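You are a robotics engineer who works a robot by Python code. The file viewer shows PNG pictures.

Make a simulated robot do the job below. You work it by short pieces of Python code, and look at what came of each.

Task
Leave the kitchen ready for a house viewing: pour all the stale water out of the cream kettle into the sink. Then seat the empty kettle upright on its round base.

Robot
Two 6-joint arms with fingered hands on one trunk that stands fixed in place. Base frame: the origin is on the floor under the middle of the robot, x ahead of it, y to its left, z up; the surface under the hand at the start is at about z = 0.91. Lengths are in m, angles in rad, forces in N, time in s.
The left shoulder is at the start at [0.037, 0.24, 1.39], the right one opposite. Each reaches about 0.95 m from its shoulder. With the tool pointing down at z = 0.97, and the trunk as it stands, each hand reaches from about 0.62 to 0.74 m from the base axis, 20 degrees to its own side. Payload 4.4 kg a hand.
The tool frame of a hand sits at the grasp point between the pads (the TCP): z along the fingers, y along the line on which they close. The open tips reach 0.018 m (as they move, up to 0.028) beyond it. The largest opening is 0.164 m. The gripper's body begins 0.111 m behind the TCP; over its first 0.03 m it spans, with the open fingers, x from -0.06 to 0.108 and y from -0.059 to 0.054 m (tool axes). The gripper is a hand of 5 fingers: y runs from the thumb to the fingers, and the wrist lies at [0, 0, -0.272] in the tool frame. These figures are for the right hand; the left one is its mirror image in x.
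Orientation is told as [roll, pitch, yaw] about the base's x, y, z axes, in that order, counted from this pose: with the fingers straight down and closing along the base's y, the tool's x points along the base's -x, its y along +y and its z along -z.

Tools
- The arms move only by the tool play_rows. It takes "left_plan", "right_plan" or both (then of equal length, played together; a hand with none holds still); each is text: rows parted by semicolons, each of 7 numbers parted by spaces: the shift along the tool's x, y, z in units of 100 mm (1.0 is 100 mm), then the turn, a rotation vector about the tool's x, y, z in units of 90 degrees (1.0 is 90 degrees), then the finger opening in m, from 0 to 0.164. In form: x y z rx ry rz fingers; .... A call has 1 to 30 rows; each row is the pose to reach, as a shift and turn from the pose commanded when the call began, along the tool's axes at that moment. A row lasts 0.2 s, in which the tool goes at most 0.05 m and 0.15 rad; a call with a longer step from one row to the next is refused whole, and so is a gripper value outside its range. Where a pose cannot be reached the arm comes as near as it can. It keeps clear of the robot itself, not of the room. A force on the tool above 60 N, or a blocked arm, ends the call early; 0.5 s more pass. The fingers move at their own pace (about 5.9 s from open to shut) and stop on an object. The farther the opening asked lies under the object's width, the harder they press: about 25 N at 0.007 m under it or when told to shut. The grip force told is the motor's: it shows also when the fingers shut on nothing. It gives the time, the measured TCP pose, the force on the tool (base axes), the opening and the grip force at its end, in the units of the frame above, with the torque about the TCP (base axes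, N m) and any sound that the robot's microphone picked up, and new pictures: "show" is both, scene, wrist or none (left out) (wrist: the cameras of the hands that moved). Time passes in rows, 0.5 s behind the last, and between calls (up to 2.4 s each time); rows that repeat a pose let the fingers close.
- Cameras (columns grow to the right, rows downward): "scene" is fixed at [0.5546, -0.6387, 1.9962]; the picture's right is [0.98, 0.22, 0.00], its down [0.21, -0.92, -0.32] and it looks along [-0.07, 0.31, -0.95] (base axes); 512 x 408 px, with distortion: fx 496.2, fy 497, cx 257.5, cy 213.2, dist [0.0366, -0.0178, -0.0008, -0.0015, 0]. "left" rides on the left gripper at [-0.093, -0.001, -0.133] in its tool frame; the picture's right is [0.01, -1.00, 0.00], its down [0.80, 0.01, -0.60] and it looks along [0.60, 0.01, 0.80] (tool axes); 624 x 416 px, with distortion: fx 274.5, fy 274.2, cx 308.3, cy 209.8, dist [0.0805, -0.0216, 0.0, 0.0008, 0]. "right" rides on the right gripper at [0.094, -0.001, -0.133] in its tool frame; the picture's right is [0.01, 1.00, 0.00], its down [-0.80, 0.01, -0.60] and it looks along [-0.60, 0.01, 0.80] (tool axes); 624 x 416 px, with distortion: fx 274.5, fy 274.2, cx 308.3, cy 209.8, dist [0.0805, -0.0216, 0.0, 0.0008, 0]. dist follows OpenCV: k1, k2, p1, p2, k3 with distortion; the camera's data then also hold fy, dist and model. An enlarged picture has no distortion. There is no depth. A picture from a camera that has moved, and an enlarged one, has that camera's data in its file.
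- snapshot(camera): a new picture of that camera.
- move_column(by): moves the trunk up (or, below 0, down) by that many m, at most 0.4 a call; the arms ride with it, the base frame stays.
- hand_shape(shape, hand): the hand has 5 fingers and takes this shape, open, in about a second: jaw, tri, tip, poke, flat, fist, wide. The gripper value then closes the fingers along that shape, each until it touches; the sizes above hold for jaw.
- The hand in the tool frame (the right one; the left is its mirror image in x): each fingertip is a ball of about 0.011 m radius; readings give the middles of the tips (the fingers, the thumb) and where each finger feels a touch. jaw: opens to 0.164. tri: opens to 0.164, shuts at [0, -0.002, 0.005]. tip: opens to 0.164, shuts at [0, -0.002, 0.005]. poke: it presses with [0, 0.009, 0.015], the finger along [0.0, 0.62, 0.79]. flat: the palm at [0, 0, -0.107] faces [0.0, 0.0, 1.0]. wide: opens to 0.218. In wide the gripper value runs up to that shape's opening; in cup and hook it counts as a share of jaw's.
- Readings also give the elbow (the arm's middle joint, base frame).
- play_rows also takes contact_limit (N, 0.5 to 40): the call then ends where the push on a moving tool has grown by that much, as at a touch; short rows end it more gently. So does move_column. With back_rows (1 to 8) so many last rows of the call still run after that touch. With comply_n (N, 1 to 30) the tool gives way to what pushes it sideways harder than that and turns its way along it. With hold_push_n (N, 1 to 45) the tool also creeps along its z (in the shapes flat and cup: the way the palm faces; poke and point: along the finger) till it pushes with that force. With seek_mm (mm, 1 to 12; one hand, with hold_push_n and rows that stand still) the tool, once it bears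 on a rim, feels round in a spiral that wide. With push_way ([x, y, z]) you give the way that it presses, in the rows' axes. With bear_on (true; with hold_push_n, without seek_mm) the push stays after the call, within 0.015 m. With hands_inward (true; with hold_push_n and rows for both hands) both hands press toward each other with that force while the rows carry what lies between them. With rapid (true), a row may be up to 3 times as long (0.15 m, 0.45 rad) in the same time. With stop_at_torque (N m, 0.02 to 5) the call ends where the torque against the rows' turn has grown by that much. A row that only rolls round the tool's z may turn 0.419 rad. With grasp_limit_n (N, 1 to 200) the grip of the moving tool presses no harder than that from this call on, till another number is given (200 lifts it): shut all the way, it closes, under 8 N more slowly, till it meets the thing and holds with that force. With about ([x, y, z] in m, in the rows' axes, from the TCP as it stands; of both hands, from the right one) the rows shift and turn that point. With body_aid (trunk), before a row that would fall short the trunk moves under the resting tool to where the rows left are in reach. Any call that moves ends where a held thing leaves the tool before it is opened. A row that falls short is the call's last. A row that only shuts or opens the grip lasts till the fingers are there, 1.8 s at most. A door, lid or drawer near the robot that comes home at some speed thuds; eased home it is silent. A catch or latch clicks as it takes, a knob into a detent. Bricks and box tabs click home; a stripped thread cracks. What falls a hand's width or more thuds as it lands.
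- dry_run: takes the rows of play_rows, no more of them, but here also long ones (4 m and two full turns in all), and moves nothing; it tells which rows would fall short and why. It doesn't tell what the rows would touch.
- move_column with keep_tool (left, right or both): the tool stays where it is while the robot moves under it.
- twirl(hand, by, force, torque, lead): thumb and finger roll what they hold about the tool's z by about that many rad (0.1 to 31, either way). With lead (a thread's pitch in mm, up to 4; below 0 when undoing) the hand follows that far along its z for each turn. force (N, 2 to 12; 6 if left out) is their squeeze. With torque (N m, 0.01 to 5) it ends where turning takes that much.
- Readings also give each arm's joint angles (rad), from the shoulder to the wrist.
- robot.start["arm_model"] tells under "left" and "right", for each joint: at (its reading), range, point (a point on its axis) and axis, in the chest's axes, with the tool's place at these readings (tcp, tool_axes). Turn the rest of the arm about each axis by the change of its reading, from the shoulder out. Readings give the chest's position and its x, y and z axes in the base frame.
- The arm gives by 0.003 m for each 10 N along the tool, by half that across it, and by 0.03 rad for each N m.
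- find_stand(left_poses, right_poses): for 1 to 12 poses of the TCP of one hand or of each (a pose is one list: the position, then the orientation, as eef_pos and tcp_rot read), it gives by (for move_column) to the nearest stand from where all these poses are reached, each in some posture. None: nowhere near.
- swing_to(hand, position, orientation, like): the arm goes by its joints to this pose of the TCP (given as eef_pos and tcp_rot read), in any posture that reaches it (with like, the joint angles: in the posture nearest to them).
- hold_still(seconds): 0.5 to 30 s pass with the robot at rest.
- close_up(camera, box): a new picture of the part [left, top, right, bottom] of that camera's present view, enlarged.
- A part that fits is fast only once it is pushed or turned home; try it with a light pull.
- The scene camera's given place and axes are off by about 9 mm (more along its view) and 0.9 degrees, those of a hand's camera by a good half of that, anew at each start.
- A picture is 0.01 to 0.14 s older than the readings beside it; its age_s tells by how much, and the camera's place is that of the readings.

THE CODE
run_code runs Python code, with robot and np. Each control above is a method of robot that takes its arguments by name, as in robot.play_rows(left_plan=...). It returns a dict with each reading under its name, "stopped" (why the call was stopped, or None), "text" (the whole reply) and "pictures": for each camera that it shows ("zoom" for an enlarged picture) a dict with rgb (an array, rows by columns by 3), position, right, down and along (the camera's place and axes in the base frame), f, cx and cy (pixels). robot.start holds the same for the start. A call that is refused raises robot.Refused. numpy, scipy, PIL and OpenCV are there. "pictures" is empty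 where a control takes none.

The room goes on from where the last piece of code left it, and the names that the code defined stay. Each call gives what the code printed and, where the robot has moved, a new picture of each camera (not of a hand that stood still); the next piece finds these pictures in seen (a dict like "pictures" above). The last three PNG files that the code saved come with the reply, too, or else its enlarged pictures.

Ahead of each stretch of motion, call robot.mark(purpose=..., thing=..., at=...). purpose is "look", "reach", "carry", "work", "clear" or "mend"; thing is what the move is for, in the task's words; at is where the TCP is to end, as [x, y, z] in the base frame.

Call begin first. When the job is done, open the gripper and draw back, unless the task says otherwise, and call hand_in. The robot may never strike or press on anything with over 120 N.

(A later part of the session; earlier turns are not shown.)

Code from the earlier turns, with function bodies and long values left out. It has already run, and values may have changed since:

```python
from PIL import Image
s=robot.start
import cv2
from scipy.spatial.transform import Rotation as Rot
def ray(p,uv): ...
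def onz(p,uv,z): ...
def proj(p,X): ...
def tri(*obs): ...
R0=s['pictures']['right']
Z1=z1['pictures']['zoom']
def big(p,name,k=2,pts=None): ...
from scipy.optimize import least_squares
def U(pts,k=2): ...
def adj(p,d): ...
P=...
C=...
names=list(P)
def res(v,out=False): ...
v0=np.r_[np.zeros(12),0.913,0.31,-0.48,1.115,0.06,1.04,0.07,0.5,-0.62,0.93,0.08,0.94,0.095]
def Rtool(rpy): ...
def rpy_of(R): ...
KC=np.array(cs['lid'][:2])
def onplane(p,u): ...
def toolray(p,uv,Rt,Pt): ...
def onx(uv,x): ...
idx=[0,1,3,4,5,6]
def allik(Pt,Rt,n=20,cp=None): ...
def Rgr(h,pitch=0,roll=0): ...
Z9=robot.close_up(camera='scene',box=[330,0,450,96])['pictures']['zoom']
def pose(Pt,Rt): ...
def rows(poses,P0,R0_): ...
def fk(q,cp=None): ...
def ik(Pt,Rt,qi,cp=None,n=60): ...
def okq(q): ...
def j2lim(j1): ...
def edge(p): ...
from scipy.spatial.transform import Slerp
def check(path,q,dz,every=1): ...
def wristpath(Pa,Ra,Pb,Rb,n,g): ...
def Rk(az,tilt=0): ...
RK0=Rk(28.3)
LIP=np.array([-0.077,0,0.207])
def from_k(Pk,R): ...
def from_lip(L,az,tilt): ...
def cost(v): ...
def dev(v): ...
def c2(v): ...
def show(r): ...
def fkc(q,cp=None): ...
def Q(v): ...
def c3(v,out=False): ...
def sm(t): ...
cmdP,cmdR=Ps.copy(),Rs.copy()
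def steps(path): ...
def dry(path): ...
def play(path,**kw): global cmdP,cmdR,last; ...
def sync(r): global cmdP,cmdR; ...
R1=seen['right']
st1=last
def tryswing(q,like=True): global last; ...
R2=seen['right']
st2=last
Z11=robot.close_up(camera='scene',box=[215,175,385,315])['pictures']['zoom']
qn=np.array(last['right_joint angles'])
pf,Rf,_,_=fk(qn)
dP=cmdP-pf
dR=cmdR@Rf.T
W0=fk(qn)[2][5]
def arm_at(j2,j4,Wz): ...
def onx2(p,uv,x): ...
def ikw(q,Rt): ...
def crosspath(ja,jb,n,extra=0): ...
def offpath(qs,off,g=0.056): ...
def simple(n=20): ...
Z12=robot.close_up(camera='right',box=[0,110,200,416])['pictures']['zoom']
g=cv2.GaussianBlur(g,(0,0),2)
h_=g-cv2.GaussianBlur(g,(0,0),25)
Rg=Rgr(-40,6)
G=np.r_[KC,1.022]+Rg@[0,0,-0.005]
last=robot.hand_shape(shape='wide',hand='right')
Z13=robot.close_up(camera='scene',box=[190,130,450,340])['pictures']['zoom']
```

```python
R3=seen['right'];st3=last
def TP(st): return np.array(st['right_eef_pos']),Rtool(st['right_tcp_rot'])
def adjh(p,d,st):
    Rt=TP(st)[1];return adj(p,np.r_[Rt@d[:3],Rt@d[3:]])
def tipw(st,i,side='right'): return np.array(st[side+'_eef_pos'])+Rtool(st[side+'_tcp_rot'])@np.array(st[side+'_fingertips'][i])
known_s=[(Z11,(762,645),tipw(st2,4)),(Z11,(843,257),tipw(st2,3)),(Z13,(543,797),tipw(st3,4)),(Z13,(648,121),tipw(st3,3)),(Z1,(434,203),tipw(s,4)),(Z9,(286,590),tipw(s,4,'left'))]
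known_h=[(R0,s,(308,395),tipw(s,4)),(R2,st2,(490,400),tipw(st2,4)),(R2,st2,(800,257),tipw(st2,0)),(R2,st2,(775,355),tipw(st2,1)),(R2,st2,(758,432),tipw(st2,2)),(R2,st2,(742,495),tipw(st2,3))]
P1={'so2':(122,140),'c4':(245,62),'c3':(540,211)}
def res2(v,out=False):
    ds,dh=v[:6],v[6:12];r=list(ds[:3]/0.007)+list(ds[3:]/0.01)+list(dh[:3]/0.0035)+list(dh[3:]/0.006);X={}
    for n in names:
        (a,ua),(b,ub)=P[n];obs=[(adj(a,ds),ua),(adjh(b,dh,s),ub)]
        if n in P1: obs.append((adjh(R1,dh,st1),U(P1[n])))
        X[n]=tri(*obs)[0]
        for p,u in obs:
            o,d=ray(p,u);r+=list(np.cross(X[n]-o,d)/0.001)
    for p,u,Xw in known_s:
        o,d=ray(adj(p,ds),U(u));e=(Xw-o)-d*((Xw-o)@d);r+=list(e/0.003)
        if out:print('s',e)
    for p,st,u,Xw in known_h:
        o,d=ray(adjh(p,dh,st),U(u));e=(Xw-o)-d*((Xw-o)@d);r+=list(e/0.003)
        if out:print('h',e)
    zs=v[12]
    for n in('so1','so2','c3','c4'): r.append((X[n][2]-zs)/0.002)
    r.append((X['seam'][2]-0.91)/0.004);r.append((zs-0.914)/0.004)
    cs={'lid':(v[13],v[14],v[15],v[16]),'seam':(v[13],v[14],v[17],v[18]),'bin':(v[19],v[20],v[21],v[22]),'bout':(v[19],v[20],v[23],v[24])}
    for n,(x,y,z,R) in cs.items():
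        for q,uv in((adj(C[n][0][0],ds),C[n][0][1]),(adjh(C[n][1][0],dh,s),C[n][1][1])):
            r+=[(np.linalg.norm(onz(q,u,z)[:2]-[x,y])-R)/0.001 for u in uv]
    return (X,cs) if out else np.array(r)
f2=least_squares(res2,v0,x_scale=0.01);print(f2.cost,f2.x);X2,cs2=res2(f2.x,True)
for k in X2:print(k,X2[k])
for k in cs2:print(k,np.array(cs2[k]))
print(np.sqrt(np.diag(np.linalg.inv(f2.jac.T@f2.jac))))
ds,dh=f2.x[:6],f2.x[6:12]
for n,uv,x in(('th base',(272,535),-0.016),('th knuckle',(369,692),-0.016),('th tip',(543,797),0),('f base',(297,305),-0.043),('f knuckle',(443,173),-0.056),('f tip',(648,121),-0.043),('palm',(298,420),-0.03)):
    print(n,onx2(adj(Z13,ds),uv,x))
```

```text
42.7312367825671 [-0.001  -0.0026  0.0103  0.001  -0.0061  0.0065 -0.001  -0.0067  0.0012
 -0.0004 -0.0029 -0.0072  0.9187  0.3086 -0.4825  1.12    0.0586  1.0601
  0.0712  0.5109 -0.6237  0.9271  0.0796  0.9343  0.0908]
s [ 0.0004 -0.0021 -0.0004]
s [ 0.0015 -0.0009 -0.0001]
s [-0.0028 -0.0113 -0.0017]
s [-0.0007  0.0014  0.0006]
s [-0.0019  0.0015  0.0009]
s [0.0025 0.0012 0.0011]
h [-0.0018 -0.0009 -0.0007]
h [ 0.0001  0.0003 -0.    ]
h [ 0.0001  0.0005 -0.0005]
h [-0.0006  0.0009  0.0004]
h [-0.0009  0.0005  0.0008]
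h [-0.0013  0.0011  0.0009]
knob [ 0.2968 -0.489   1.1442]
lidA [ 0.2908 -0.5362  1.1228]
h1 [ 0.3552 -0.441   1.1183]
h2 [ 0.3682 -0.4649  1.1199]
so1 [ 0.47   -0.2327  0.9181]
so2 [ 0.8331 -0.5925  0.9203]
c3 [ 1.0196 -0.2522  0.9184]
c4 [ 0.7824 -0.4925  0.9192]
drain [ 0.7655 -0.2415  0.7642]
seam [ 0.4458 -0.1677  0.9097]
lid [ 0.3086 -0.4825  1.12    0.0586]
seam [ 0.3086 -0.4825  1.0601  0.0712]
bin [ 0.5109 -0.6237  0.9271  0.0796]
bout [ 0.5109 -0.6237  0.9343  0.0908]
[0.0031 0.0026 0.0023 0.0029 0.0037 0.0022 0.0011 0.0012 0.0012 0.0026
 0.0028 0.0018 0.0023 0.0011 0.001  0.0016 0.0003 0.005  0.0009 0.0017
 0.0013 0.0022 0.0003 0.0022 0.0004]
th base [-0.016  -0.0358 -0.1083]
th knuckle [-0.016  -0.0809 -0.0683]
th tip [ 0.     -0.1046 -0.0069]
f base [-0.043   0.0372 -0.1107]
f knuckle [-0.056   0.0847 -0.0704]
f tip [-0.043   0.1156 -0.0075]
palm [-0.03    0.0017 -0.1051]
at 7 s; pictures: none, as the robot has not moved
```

```python
known_s.pop(2)
f2=least_squares(res2,f2.x,x_scale=0.01);X2,cs2=res2(f2.x,True);ds,dh=f2.x[:6],f2.x[6:12];print(f2.cost,f2.x)
KC=np.array(cs2['lid'][:2]);BC=np.array(cs2['bin'][:2])
Rg=Rgr(-40,6);G=np.r_[KC,1.022]+Rg@[0,0,0.003]
def line(a,b,n,r): return [np.r_[np.array(a)+(np.array(b)-a)*t,r] for t in np.linspace(0,1,n)]
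HS=line([0,-.036,-.109],[0,-.083,-.071],4,.016)+line([0,-.083,-.071],[0,-.122,-.014],5,.014)
for x in(-.043,-.014,.014,.043): HS+=line([x,.038,-.111],[x,.085,-.07],4,.014)+line([x,.085,-.07],[x,.12,-.01],4,.013)
HS+=[np.r_[x,y,-.137,.031] for x in(-.036,0,.036) for y in(-.03,0,.03)]+[np.r_[-.066,0,-.13,.015],np.r_[.092,0,-.138,.024],np.r_[0,0,-.2,.04],np.r_[0,0,-.272,.055]]
HS=np.array(HS)
def segd(Pp,a,b):
    d=b-a;t=np.clip((Pp-a)@d/(d@d),0,1);return np.linalg.norm(Pp-a-t[:,None]*d,axis=1)
prof=np.array([[.078,0],[.078,.06],[.0755,.09],[.0735,.12],[.071,.15],[.06,.212],[0,.222]])
caps=[([.06,0,.187],[.105,0,.187],.011),([.105,0,.187],[.12,0,.165],.011),([.12,0,.165],[.12,0,.08],.011),([.115,0,.066],[.07,0,.066],.011),([.07,0,.022],[.12,0,.022],.013),([-.013,0,.21],[-.013,0,.223],.015),([-.055,0,.15],[-.064,0,.197],.016)]
def ksdf(Pk):
    rz=np.c_[np.hypot(Pk[:,0],Pk[:,1]),Pk[:,2]]
    d=np.min([segd(rz,prof[i],prof[i+1]) for i in range(len(prof)-1)],0)
    d=np.where((rz[:,1]<.222)&(rz[:,0]<np.interp(rz[:,1],prof[:,1],prof[:,0])),-d,d)
    return np.min([d]+[segd(Pk,np.array(a),np.array(b))-r for a,b,r in caps],0)
K0=np.r_[KC,0.91]
def clear(p,R,Kp=None,RK=None):
    Kp=K0 if Kp is None else Kp;RK=RK0 if RK is None else RK
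    W=p+HS[:,:3]@R.T;return ksdf((W-Kp)@RK)-HS[:,3]
print('clear at grasp',clear(G,Rg).min(),HS[clear(G,Rg).argmin()])
qG,e=ik(G-dP,dR.T@Rg,[-0.8,0.1,0,2.2,-1.3,-0.6,0]);print(qG,e)
qS=ikw(arm_at(1.5,2.15,W0[2]-0.03),Rgr(-5,-3));print(qS,fk(qS)[0])
from scipy.interpolate import CubicSpline
NT=36;tk=np.linspace(0,1,7)
def spl(v): return CubicSpline(tk,np.vstack([qS[idx],v.reshape(-1,6),qG[idx]]),bc_type='natural')
def r4(v,out=False):
    sp=spl(v);r=[];pp=None
    for t in np.linspace(0,1,NT):
        q=Q(sp(t));p,R=fkc(q);c=clear(p,R)
        need=min(0.03,0.006+0.3*np.linalg.norm(p-G))
        r+=[20*np.linalg.norm(np.maximum(0,need-c)),5*max(0,q[3]-2.45),5*max(0,-1.08-q[0]),5*max(0,-0.02-q[1]),3*max(0,q[5]+0.45),3*max(0,-1.9-q[5])]
        if pp is not None:r+=list(3*(p-pp[0]))+list(0.9*Rot.from_matrix(R@pp[1].T).as_rotvec())+list(0.3*(q-pp[2]))
        pp=(p,R,q)
        if out:print(round(t,2),p.round(3),'head %.0f pitch %.0f roll %.0f'%(np.degrees(np.arctan2(R[1,2],R[0,2])),-np.degrees(np.arcsin(R[2,2])),np.degrees(np.arcsin(R[2,1]))),q[idx].round(2),c.min().round(3))
    return np.array(r)
qA,e=ik(np.array([0.27,-0.45,1.2]),Rgr(-22,-14),qG);print(qA,e)
v=np.array([qS+(qA-qS)*t for t in(.25,.5,.75,1)]+[(qA+qG)/2-[.1,0,0,0,0,0,0]])[:,idx].ravel()
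f4=least_squares(r4,v,max_nfev=60);print(f4.cost);_=r4(f4.x,True)
```

```text
s [ 0.0001 -0.0038 -0.0008]
s [ 0.0013 -0.0025 -0.0007]
s [-0.0008  0.     -0.0001]
s [-0.0023  0.0004  0.0007]
s [0.0029 0.0014 0.0013]
h [-0.0021 -0.0015 -0.0005]
h [ 0.0001 -0.0004 -0.0003]
h [ 0.0004  0.     -0.0007]
h [-0.0003  0.0004  0.0003]
h [-0.0006  0.      0.0007]
h [-0.0011  0.0005  0.0008]
33.91041167804011 [-0.0004  0.0006  0.0107 -0.0012 -0.0059  0.0074 -0.0012 -0.0061  0.0013
 -0.0004 -0.0032 -0.007   0.919   0.3089 -0.4817  1.12    0.0586  1.0603
  0.0712  0.5113 -0.6231  0.9269  0.0796  0.9342  0.0908]
clear at grasp 0.015196318758878422 [ 0.     -0.0673 -0.0837  0.016 ]
[-0.7966  0.0913  0.      2.2397 -1.3851 -0.534   0.0227] 1.1386940868576534e-05
[-0.1367  1.5     0.      2.15   -0.3189 -0.6382  0.1962] [ 0.5959 -0.4792  1.3414]
[-1.0712  0.5587  0.      2.4696 -1.8722 -0.7103  0.727 ] 1.6678244411045725e-05
0.07686100633207019
0.0 [ 0.604 -0.482  1.335] head -5 pitch -3 roll 0 [-0.14  1.5   2.15 -0.32 -0.64  0.2 ] 0.125
0.03 [ 0.594 -0.476  1.326] head -5 pitch -5 roll 0 [-0.16  1.44  2.18 -0.42 -0.66  0.21] 0.107
0.06 [ 0.582 -0.471  1.32 ] head -6 pitch -7 roll 0 [-0.19  1.37  2.21 -0.52 -0.68  0.22] 0.09
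0.09 [ 0.569 -0.465  1.314] head -6 pitch -9 roll 1 [-0.22  1.31  2.23 -0.62 -0.7   0.24] 0.076
0.11 [ 0.556 -0.459  1.31 ] head -7 pitch -12 roll 1 [-0.25  1.24  2.26 -0.71 -0.72  0.25] 0.066
0.14 [ 0.541 -0.453  1.307] head -7 pitch -14 roll 1 [-0.28  1.17  2.28 -0.8  -0.72  0.25] 0.057
0.17 [ 0.527 -0.447  1.303] head -8 pitch -16 roll 2 [-0.3   1.09  2.31 -0.89 -0.72  0.26] 0.047
0.2 [ 0.513 -0.44   1.299] head -9 pitch -18 roll 2 [-0.33  1.01  2.33 -0.98 -0.7   0.26] 0.038
0.23 [ 0.498 -0.433  1.294] head -10 pitch -20 roll 3 [-0.36  0.93  2.35 -1.07 -0.68  0.26] 0.032
0.26 [ 0.484 -0.427  1.29 ] head -10 pitch -21 roll 3 [-0.39  0.84  2.37 -1.15 -0.65  0.26] 0.03
0.29 [ 0.469 -0.42   1.287] head -11 pitch -23 roll 3 [-0.42  0.76  2.38 -1.25 -0.62  0.27] 0.031
0.31 [ 0.455 -0.415  1.284] head -13 pitch -24 roll 4 [-0.45  0.67  2.4  -1.35 -0.59  0.3 ] 0.031
0.34 [ 0.439 -0.41   1.281] head -14 pitch -25 roll 4 [-0.48  0.58  2.41 -1.46 -0.56  0.33] 0.03
0.37 [ 0.424 -0.406  1.28 ] head -16 pitch -27 roll 4 [-0.51  0.49  2.42 -1.58 -0.53  0.39] 0.03
0.4 [ 0.409 -0.403  1.277] head -17 pitch -28 roll 5 [-0.55  0.41  2.43 -1.7  -0.5   0.45] 0.03
0.43 [ 0.396 -0.401  1.274] head -19 pitch -28 roll 5 [-0.58  0.34  2.44 -1.82 -0.48  0.51] 0.03
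0.46 [ 0.383 -0.4    1.269] head -21 pitch -28 roll 4 [-0.62  0.27  2.45 -1.92 -0.46  0.57] 0.03
0.49 [ 0.372 -0.401  1.262] head -22 pitch -28 roll 4 [-0.66  0.22  2.45 -2.01 -0.45  0.62] 0.03
0.51 [ 0.361 -0.404  1.253] head -23 pitch -27 roll 4 [-0.69  0.18  2.45 -2.06 -0.45  0.66] 0.029
0.54 [ 0.352 -0.409  1.242] head -25 pitch -25 roll 4 [-0.73  0.16  2.45 -2.09 -0.45  0.68] 0.03
0.57 [ 0.342 -0.415  1.23 ] head -26 pitch -24 roll 4 [-0.77  0.15  2.45 -2.09 -0.46  0.68] 0.03
0.6 [ 0.333 -0.422  1.218] head -27 pitch -22 roll 4 [-0.8   0.15  2.45 -2.07 -0.47  0.67] 0.03
0.63 [ 0.324 -0.43   1.205] head -28 pitch -20 roll 3 [-0.84  0.16  2.44 -2.04 -0.48  0.65] 0.031
0.66 [ 0.316 -0.437  1.193] head -29 pitch -17 roll 3 [-0.87  0.16  2.44 -2.   -0.49  0.62] 0.034
0.69 [ 0.309 -0.444  1.18 ] head -30 pitch -15 roll 3 [-0.89  0.16  2.44 -1.95 -0.5   0.58] 0.035
0.71 [ 0.302 -0.451  1.169] head -32 pitch -13 roll 2 [-0.91  0.16  2.43 -1.9  -0.5   0.54] 0.032
0.74 [ 0.297 -0.456  1.157] head -33 pitch -11 roll 2 [-0.92  0.16  2.43 -1.85 -0.51  0.49] 0.03
0.77 [ 0.293 -0.461  1.146] head -34 pitch -9 roll 2 [-0.93  0.15  2.43 -1.79 -0.51  0.44] 0.03
0.8 [ 0.29  -0.465  1.133] head -35 pitch -7 roll 1 [-0.93  0.14  2.42 -1.74 -0.5   0.38] 0.03
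0.83 [ 0.289 -0.469  1.12 ] head -36 pitch -5 roll 1 [-0.93  0.13  2.4  -1.69 -0.51  0.33] 0.03
0.86 [ 0.29  -0.473  1.106] head -37 pitch -3 roll 1 [-0.92  0.13  2.39 -1.64 -0.51  0.28] 0.031
0.89 [ 0.292 -0.476  1.09 ] head -37 pitch -1 roll 1 [-0.9   0.12  2.36 -1.59 -0.51  0.23] 0.028
0.91 [ 0.295 -0.479  1.074] head -38 pitch 0 roll 0 [-0.88  0.11  2.33 -1.53 -0.52  0.17] 0.024
0.94 [ 0.3   -0.481  1.057] head -39 pitch 2 roll 0 [-0.85  0.1   2.3  -1.48 -0.52  0.12] 0.022
0.97 [ 0.305 -0.483  1.039] head -40 pitch 4 roll 0 [-0.83  0.1   2.27 -1.43 -0.53  0.07] 0.02
1.0 [ 0.311 -0.484  1.022] head -40 pitch 6 roll -0 [-0.8   0.09  2.24 -1.39 -0.53  0.02] 0.015
at 7 s; pictures: none, as the robot has not moved
```

```python
sp=spl(f4.x);GW=0.218
def cross2(n=9):
    sl=Slerp([0,1],Rot.from_matrix([Rf,fk(qS)[1]]));qs=[];w=qn[4:]
    for t in np.linspace(0,1,n+1)[1:]:
        q=arm_at(qn[1]+(qS[1]-qn[1])*t,qn[3]+(qS[3]-qn[3])*t*t,W0[2]-0.03*t*t);q[4:]=w;q=ikw(q,sl(t).as_matrix());w=q[4:];qs.append(q)
    return qs
qsx=cross2()+[Q(sp(t)) for t in np.linspace(0,1,22)[1:]]
for off in(0.0055,0.006,0.0065,0.007,0.0075,0.008,0.0085,0.009,0.01):
    print(off,robot.dry_run(right_plan=rows(offpath(qsx,off,GW),cmdP,cmdR))['text'].split('\n')[0][:200])
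print(steps(offpath(qsx,0.007,GW)))
```

```text
0.0055 right hand would fall short: row 12, 13, 14, 15, 16, 17, 18, 19, 20, 21, 22, 23, 24, 25, 26, 27, 28, 29, 30 (row 12: joint 2 at its end (1 is at the shoulder); short by 0.026 m and 0.07 rad; another p
0.006 right hand would fall short: row 12, 13, 14, 15, 16, 17, 18, 19, 20, 21, 22, 23, 24, 25, 26, 27, 28, 29, 30 (row 12: joint 2 at its end (1 is at the shoulder); short by 0.025 m and 0.07 rad; another p
0.0065 every row is in reach
0.007 every row is in reach
0.0075 every row is in reach
0.008 right hand would fall short: row 5 (row 5: the arm can't take that pose from this posture; short by 0.004 m and 0.017 rad; another posture of the arm reaches the last pose; with body_aid the robot loo
0.0085 right hand would fall short: row 4, 5 (row 4: the arm can't take that pose from this posture; short by 0.004 m and 0.017 rad; another posture of the arm reaches the last pose; with body_aid the robot 
0.009 right hand would fall short: row 4, 5 (row 4: the arm can't take that pose from this posture; short by 0.005 m and 0.017 rad; another posture of the arm reaches the last pose; with body_aid the robot 
0.01 right hand would fall short: row 4, 5 (row 4: the arm can't take that pose from this posture; short by 0.006 m and 0.017 rad; another posture of the arm reaches the last pose; with body_aid the robot 
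[0.031  0.0739]
at 7 s; pictures: scene
```

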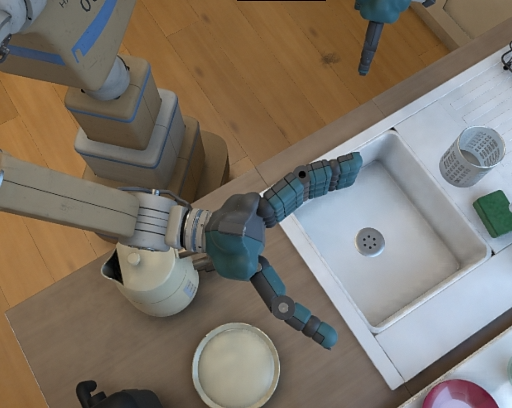

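```python
robot.mark(purpose='reach',thing='cream kettle',at=[float(v) for v in G])
play(offpath(qsx,0.0075,GW)[:10]);
```

```text
time_s: 8.6
left_eef_pos: [0.6553, 0.2409, 0.9406]
left_tcp_rot: [0.002, 0.001, 0.0]
left_ft_force: [-0.3, -0.2, 0.4]
left_wrist_torque: [-0.01, 0.0, 0.0]
left_finger_gap: 0.1641
left_grip_force: 0.1
left_shape: jaw
left_fingertips: [[-0.044, 0.0927, 0.0065], [-0.0142, 0.093, 0.0059], [0.0139, 0.0933, 0.0059], [0.0428, 0.0932, 0.0062], [-0.0002, -0.0973, 0.0029]]
left_joint angles: [0.859, 0.218, 0.0, 0.935, 0.25, -1.763, 1.686]
left_elbow: [0.326, 0.2737, 1.1812]
right_eef_pos: [0.6107, -0.4981, 1.3622]
right_tcp_rot: [2.127, -1.466, -2.132]
right_ft_force: [-0.3, 0.3, 0.7]
right_wrist_torque: [-0.04, -0.02, -0.04]
right_finger_gap: 0.2148
right_grip_force: 0.1
right_shape: wide
right_fingertips: [[0.043, 0.1195, -0.0098], [0.0142, 0.1196, -0.0098], [-0.0137, 0.1192, -0.0105], [-0.0424, 0.1191, -0.0105], [0.0, -0.123, -0.0159]]
right_joint angles: [-0.346, 1.913, 0.0, 2.051, -0.705, -0.651, 1.038]
right_elbow: [0.0465, -0.578, 1.4914]
right hand out of reach, approached as far as the arm can: row 4 (row 4: the arm can't take that pose from this posture; short by 0.005 m and 0.017 rad)
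right joints allow a turn about the tool's z of: [2.094, -4.189]
trunk travel left (down, up): [-0.635, 0.107]
chest position: [0.0093, -0.0032, 1.3823]
chest axes: [[1.0, 0.0002, -0.0084], [-0.0001, 1.0, 0.0025], [0.0084, -0.0025, 1.0]]
measured-commanded [ 0.0259 -0.0252  0.0399] [0.0889 0.0495 0.094 ]
at 9 s; pictures: scene, right
```

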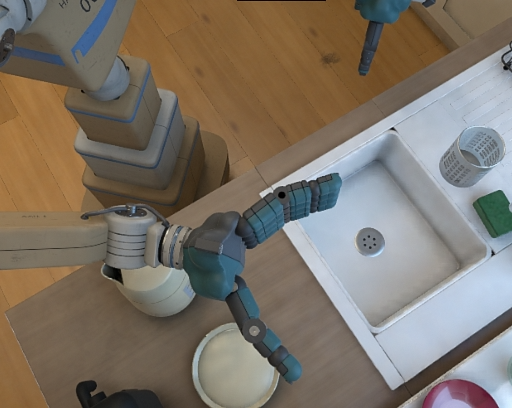

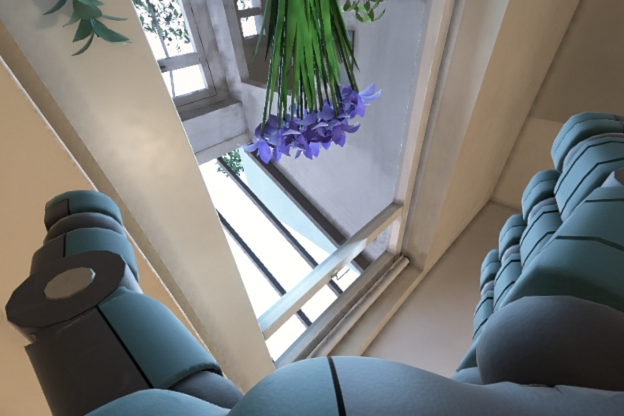

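```python
sync(last);qn=np.array(last['right_joint angles'])
def play(path,**kw):
    global cmdP,cmdR,last
    last=robot.play_rows(right_plan=rows(path,cmdP,cmdR),**kw)
    Pn,Rn=TP(last)
    if last['stopped'] is None and 'out of reach' not in last['text']: cmdP,cmdR=path[-1][0].copy(),path[-1][1].copy()
    else: cmdP,cmdR=Pn,Rn
    show(last);print('measured-commanded',Pn-cmdP,Rot.from_matrix(Rn@cmdR.T).as_rotvec())
    return last
pf,Rf,_,_=fk(qn);dP=cmdP-pf;dR=cmdR@Rf.T;print(dP,Rot.from_matrix(dR).as_rotvec())
print(robot.dry_run(right_plan=rows([(cmdP,cmdR,GW)],cmdP,cmdR))['text'],tipw(last,0),tipw(last,4))
W0=fk(qn)[2][5]
def cross3(bias,n=4):
    sl=Slerp([0,1],Rot.from_matrix([Rf,fk(qS)[1]]));qs=[];w=qn[4:];zS=fk(qS)[2][5][2]
    for k,t in enumerate(np.linspace(0,1,n+1)[1:]):
        q=arm_at(qn[1]+(qS[1]-qn[1])*t,qn[3]+(qS[3]-qn[3])*t,W0[2]+(zS-W0[2])*t);q[4:]=w;q=ikw(q,sl(t).as_matrix());w=q[4:].copy();q[6]+=bias*(1-k/n);qs.append(q)
    return qs
tail=[Q(sp(t)) for t in np.linspace(0,1,22)[1:]]
for bias in(0,0.05,0.1):
  for off in(-0.002,0,0.002):
    print(bias,off,robot.dry_run(right_plan=rows(offpath(cross3(bias)+tail,off,GW),cmdP,cmdR))['text'].split('\n')[0][:170])
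```

```text
[ 0.0081 -0.0035 -0.0064] [ 0.0019  0.0065 -0.0007]
every row is in reach
right fingertips at the last pose, as now bent (base frame): [[0.601, -0.375, 1.332], [0.6, -0.378, 1.361], [0.598, -0.38, 1.388], [0.597, -0.383, 1.417], [0.593, -0.62, 1.353]] [ 0.6036 -0.3752  1.3295] [ 0.5945 -0.6205  1.3504]
0 -0.002 every row is in reach
0 0 every row is in reach
0 0.002 every row is in reach
0.05 -0.002 every row is in reach
0.05 0 every row is in reach
0.05 0.002 every row is in reach
0.1 -0.002 every row is in reach
0.1 0 every row is in reach
0.1 0.002 every row is in reach
at 9 s; pictures: scene
```

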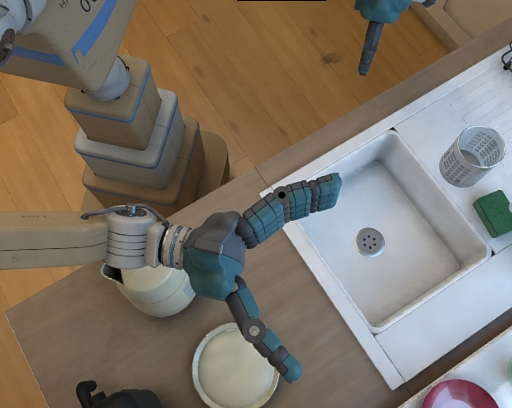

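```python
path=offpath(cross3(0.04)+tail[:17],-0.001,GW);print(steps(path),path[-1][0],min(clear(p,R).min() for p,R,_ in path))
robot.mark(purpose='reach',thing='cream kettle',at=[float(v) for v in G])
play(path);
```

```text
[0.0285 0.0739] [ 0.2892 -0.4671  1.1288] 0.029212330152721698
stopped None
time_s 13.2
right_eef_pos [0.2831, -0.4653, 1.1323]
right_tcp_rot [2.98, -1.463, 2.689]
right_ft_force [0.2, -0.9, -0.2]
right_wrist_torque [0.0, 0.02, 0.0]
right_finger_gap 0.2148
right_grip_force 0.0
right_fingertips [[0.043, 0.1195, -0.0098], [0.0142, 0.1196, -0.0098], [-0.0137, 0.1192, -0.0105], [-0.0424, 0.1191, -0.0105], [0.0, -0.123, -0.0159]]
right_joint angles [-0.939, 0.161, 0.0, 2.417, -1.698, -0.517, 0.353]
right_elbow [-0.2579, -0.2596, 1.1562]
chest position [0.0054, -0.0013, 1.3814]
* right joints allow a turn about the tool's z of [2.618, -3.316]
measured-commanded [-0.0061  0.0018  0.0035] [-0.002   0.0063  0.002 ]
at 13 s; pictures: scene, right
```

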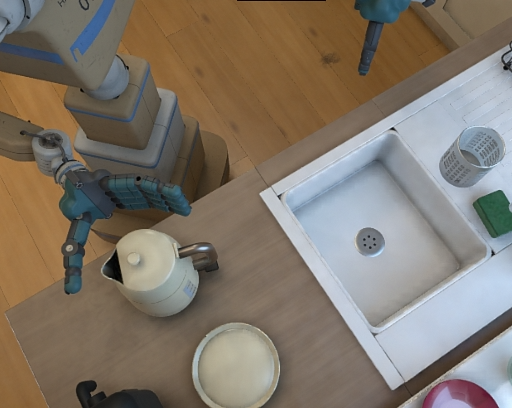

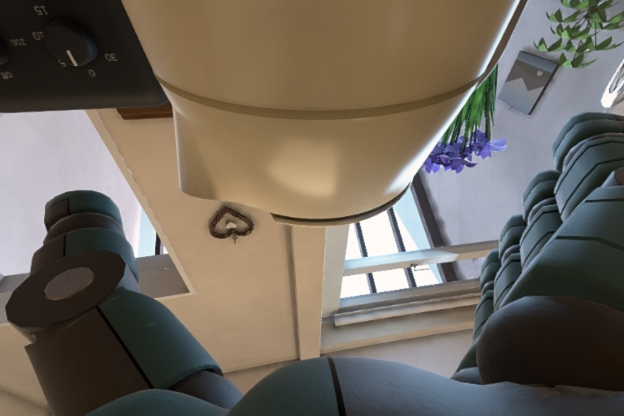

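```python
R4=seen['right'];st4=last
def kpts(Kp,RK):
    a=np.linspace(0,2*np.pi,120);o=[np.c_[r*np.cos(a),r*np.sin(a),z+0*a] for r,z in((.0586,.21),(.0712,.1503),(.0775,.005))]
    o.append(np.array([LIP]));o.append(np.array([[.12,0,z] for z in np.linspace(.08,.165,12)]+[[r,0,.187] for r in np.linspace(.065,.1,8)]+[[r,0,.065] for r in np.linspace(.078,.105,8)]))
    return Kp+np.vstack(o)@RK.T
tips=np.array([tipw(last,i) for i in range(5)])
big(adjh(R4,dh,last),'a.png',2,np.vstack([kpts(K0,RK0),tips]))
Z14=robot.close_up(camera='scene',box=[45,160,245,325])['pictures']['zoom']
big(adj(Z14,ds),'b.png',2,np.vstack([kpts(K0,RK0),tips]))
print(robot.dry_run(right_plan=rows([(cmdP,cmdR,GW)],cmdP,cmdR))['text'],tips)
```

```text
every row is in reach
right fingertips at the last pose, as now bent (base frame): [[0.352, -0.366, 1.091], [0.349, -0.365, 1.119], [0.346, -0.363, 1.147], [0.343, -0.362, 1.176], [0.203, -0.559, 1.127]] [[ 0.3481 -0.364   1.0906]
 [ 0.3453 -0.3626  1.1192]
 [ 0.3418 -0.3612  1.1469]
 [ 0.339  -0.3599  1.1754]
 [ 0.1994 -0.5567  1.1285]]
at 13 s; pictures: scene, a.png, b.png
```

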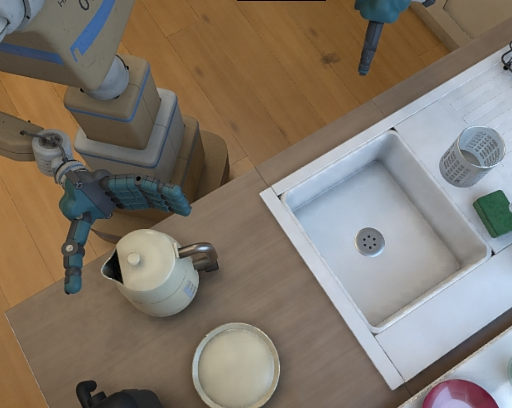

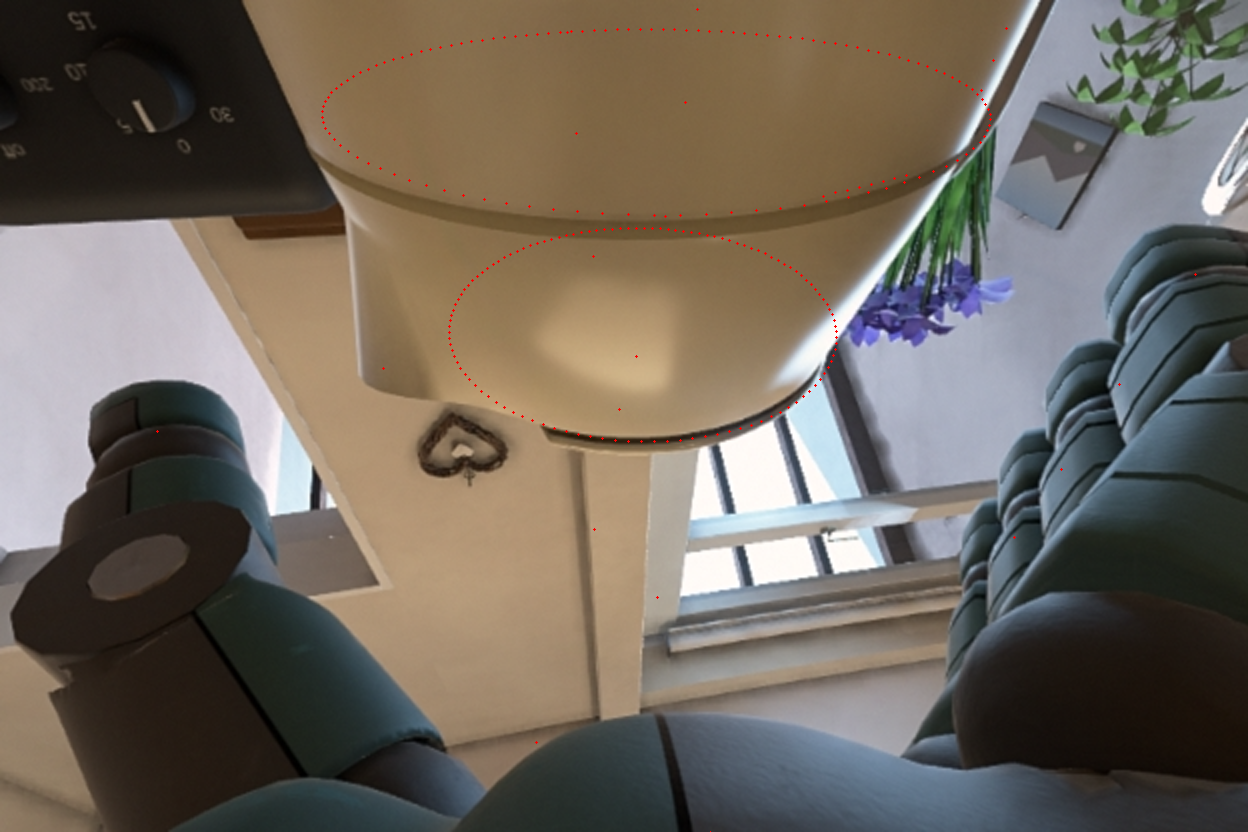

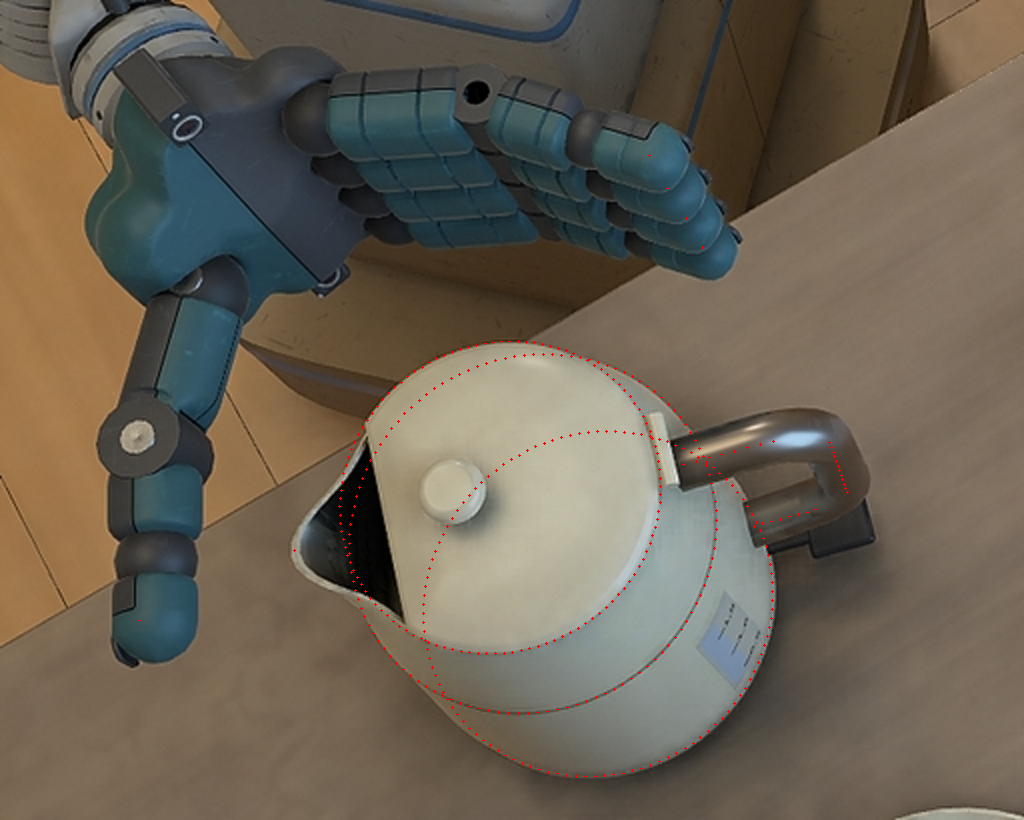

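```python
sync(last)
def lin(Pb,Rb,n,g,Pa=None,Ra=None,ease=True):
    Pa=cmdP if Pa is None else Pa;Ra=cmdR if Ra is None else Ra
    sl=Slerp([0,1],Rot.from_matrix([Ra,Rb]))
    return [(Pa+(Pb-Pa)*u,sl(u).as_matrix(),g) for u in [sm(t) if ease else t for t in np.linspace(0,1,n+1)[1:]]]
G=np.r_[KC,1.023]+Rg@[0,0,-0.002]
path=lin(G,Rg,8,0.182)
path=[(p,R,0.218 if i<3 else 0.182) for i,(p,R,g) in enumerate(path)]
print([round(clear(p,R).min(),3) for p,R,_ in path],(G+Rg@[0.108,0,-0.111]))
if dry(path):
    robot.mark(purpose='reach',thing='cream kettle',at=[float(v) for v in G])
    play(path)
    tips=np.array([tipw(last,i) for i in range(5)])
    Z15=robot.close_up(camera='scene',box=[70,185,240,325])['pictures']['zoom']
    big(adj(Z15,ds),'b.png',2,np.vstack([kpts(K0,RK0),tips]))
```

```text
[np.float64(0.035), np.float64(0.032), np.float64(0.03), np.float64(0.03), np.float64(0.027), np.float64(0.024), np.float64(0.021), np.float64(0.019)] [ 0.2141 -0.4022  0.9274]
steps [0.0207 0.0418] every row is in reach
right fingertips at the last pose, as now bent (base frame): [[0.377, -0.381, 0.982], [0.379, -0.383, 1.01], [0.382, -0.385, 1.038], [0.384, -0.387, 1.067], [0.22, -0.566, 1.024]]
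stopped None
time_s 16.0
right_eef_pos [0.3116, -0.4843, 1.0243]
right_tcp_rot [0.035, -1.467, -0.734]
right_ft_force [-1.9, -1.9, 1.0]
right_wrist_torque [0.04, 0.03, 0.07]
right_finger_gap 0.1718
right_grip_force 0.1
right_fingertips [[0.0429, 0.1027, 0.002], [0.0134, 0.1029, 0.0019], [-0.0142, 0.1021, 0.0017], [-0.0436, 0.1022, 0.0025], [0.0004, -0.1073, -0.003]]
right_joint angles [-0.782, 0.106, 0.0, 2.232, -1.365, -0.545, 0.014]
right_elbow [-0.2161, -0.2548, 1.1152]
chest position [0.0053, -0.0015, 1.3814]
* right_touch [None, None, None, None, [-0.0002, -0.0568, -0.0549]]
* right joints allow a turn about the tool's z of [2.967, -2.967]
measured-commanded [ 0.0043 -0.0039  0.0011] [ 0.0021 -0.0031 -0.0011]
at 16 s; pictures: scene, right, b.png
```

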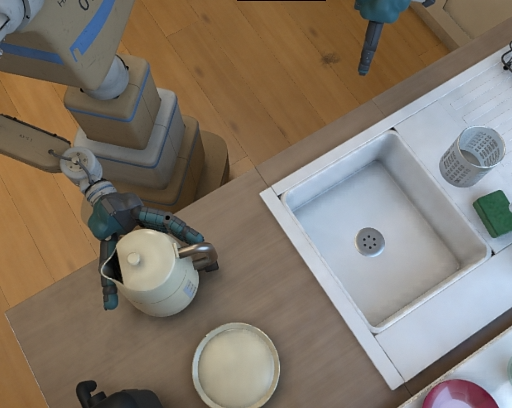

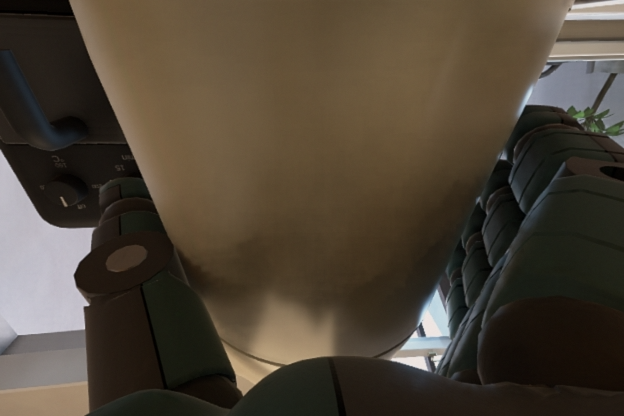

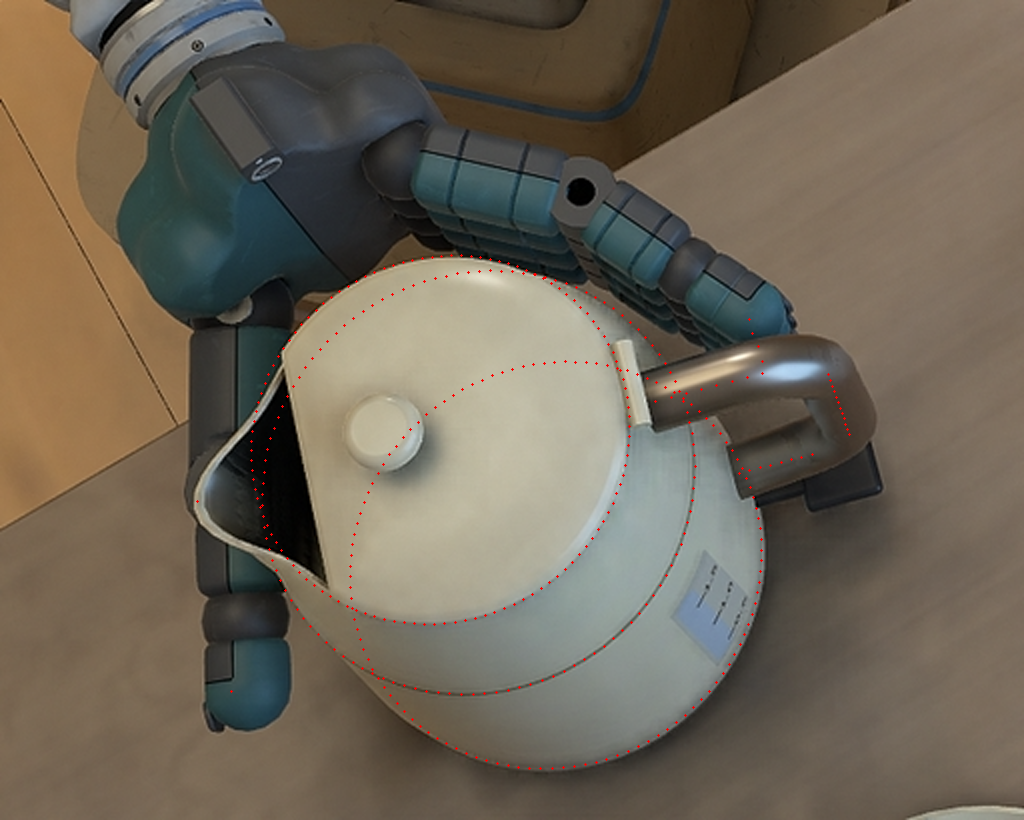

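```python
sync(last)
hz=Rg[:,2]*[1,1,0];hz/=np.linalg.norm(hz)
G=cmdP-0.023*hz-0.002*Rg[:,1]
path=lin(G,cmdR,4,0.182);path[2]=(*path[2][:2],0.176);path[3]=(*path[3][:2],0.168)
path+=[(G,cmdR,0.0)]
robot.mark(purpose='reach',thing='cream kettle',at=[float(v) for v in G])
play(path)
tips=np.array([tipw(last,i) for i in range(5)])
Z15=robot.close_up(camera='scene',box=[70,185,240,325])['pictures']['zoom']
big(adj(Z15,ds),'b.png',2,np.vstack([kpts(K0,RK0),tips]))
```

```text
stopped None
time_s 20.5
right_eef_pos [0.2928, -0.4685, 1.0236]
right_tcp_rot [0.092, -1.466, -0.789]
right_ft_force [-1.4, 0.2, -0.2]
right_wrist_torque [0.16, -0.12, 0.17]
right_finger_gap 0.139
right_grip_force 25.0
right_fingertips [[0.0425, 0.0763, 0.0071], [0.0145, 0.0772, 0.0075], [-0.0137, 0.0766, 0.0063], [-0.0434, 0.078, 0.0068], [0.0, -0.0844, 0.0038]]
right_joint angles [-0.846, 0.023, 0.0, 2.253, -1.478, -0.471, 0.086]
right_elbow [-0.2308, -0.2189, 1.123]
chest position [0.0054, -0.0009, 1.3814]
* right_touch [[0.0431, 0.0688, 0.0093], [0.0143, 0.0686, 0.0102], [-0.0136, 0.0685, 0.0091], [-0.0414, 0.0672, 0.0088], [0.0014, -0.0725, -0.0009]]
* right joints allow a turn about the tool's z of [2.967, -2.967]
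measured-commanded [ 0.0001  0.0025 -0.0007] [ 0.005  -0.0034  0.0017]
at 20 s; pictures: scene, right, b.png
```

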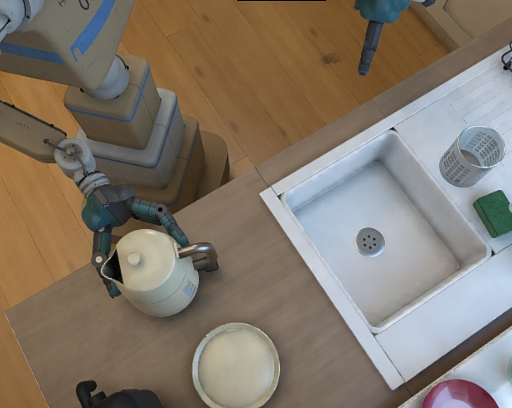

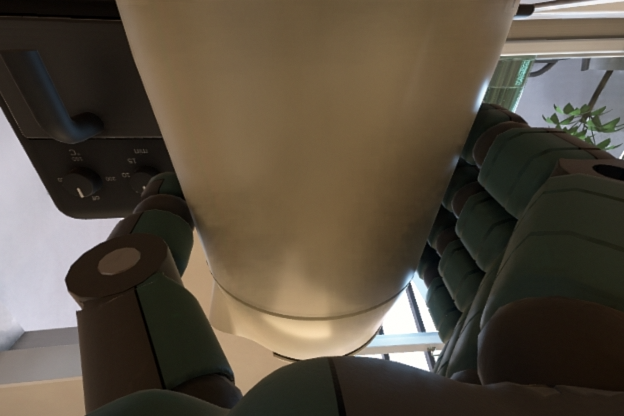

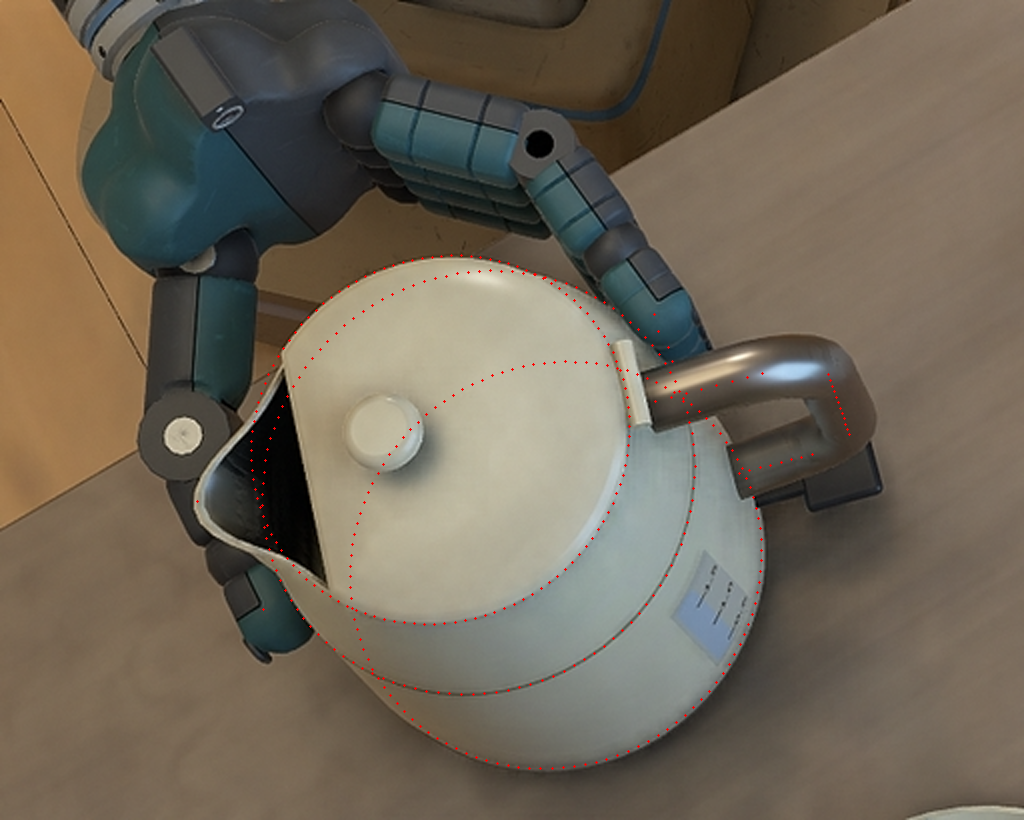

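```python
R5=seen['right'];st5=last
Pg_m,Rg_m=TP(last)
Rkt=RK0.T@Rg_m;Pkt=RK0.T@(Pg_m-K0);print(Pkt)
L1=cmdP+[0,0,0.03]
robot.mark(purpose='carry',thing='cream kettle',at=[float(v) for v in L1])
play(lin(L1,cmdR,7,0.0))
R6=robot.snapshot(camera='right')['pictures']['right']
Image.fromarray(cv2.resize(np.vstack([R5['rgb'],R6['rgb']]),None,fx=1.6,fy=1.6,interpolation=cv2.INTER_CUBIC)).save('a.png')
def kpose(st):
    p,R=TP(st);RK=R@Rkt.T;return p-RK@Pkt,RK
Z15=robot.close_up(camera='scene',box=[70,185,240,325])['pictures']['zoom']
big(adj(Z15,ds),'b.png',2,kpts(*kpose(last)))
```

```text
[-0.0079  0.0192  0.1136]
stopped None
time_s 22.1
right_eef_pos [0.293, -0.4686, 1.0518]
right_tcp_rot [0.09, -1.462, -0.782]
right_ft_force [1.2, 1.0, -8.9]
right_wrist_torque [0.12, 0.0, 0.11]
right_finger_gap 0.1338
right_grip_force 24.6
right_fingertips [[0.0422, 0.0724, 0.0065], [0.0138, 0.0733, 0.0071], [-0.0144, 0.0731, 0.0076], [-0.0433, 0.0731, 0.006], [0.0005, -0.0812, 0.005]]
right_joint angles [-0.866, 0.038, 0.0, 2.347, -1.314, -0.489, -0.082]
right_elbow [-0.2341, -0.225, 1.1271]
chest position [0.0062, -0.0018, 1.3817]
* right_touch [[0.0434, 0.0655, 0.0098], [0.0141, 0.0656, 0.0092], [-0.0137, 0.0652, 0.009], None, [0.0009, -0.0706, 0.006]]
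* right joints allow a turn about the tool's z of [3.142, -2.793]
measured-commanded [ 0.0003  0.0024 -0.0025] [ 0.0077 -0.0004  0.0067]
at 22 s; pictures: scene, right, a.png, b.png
```

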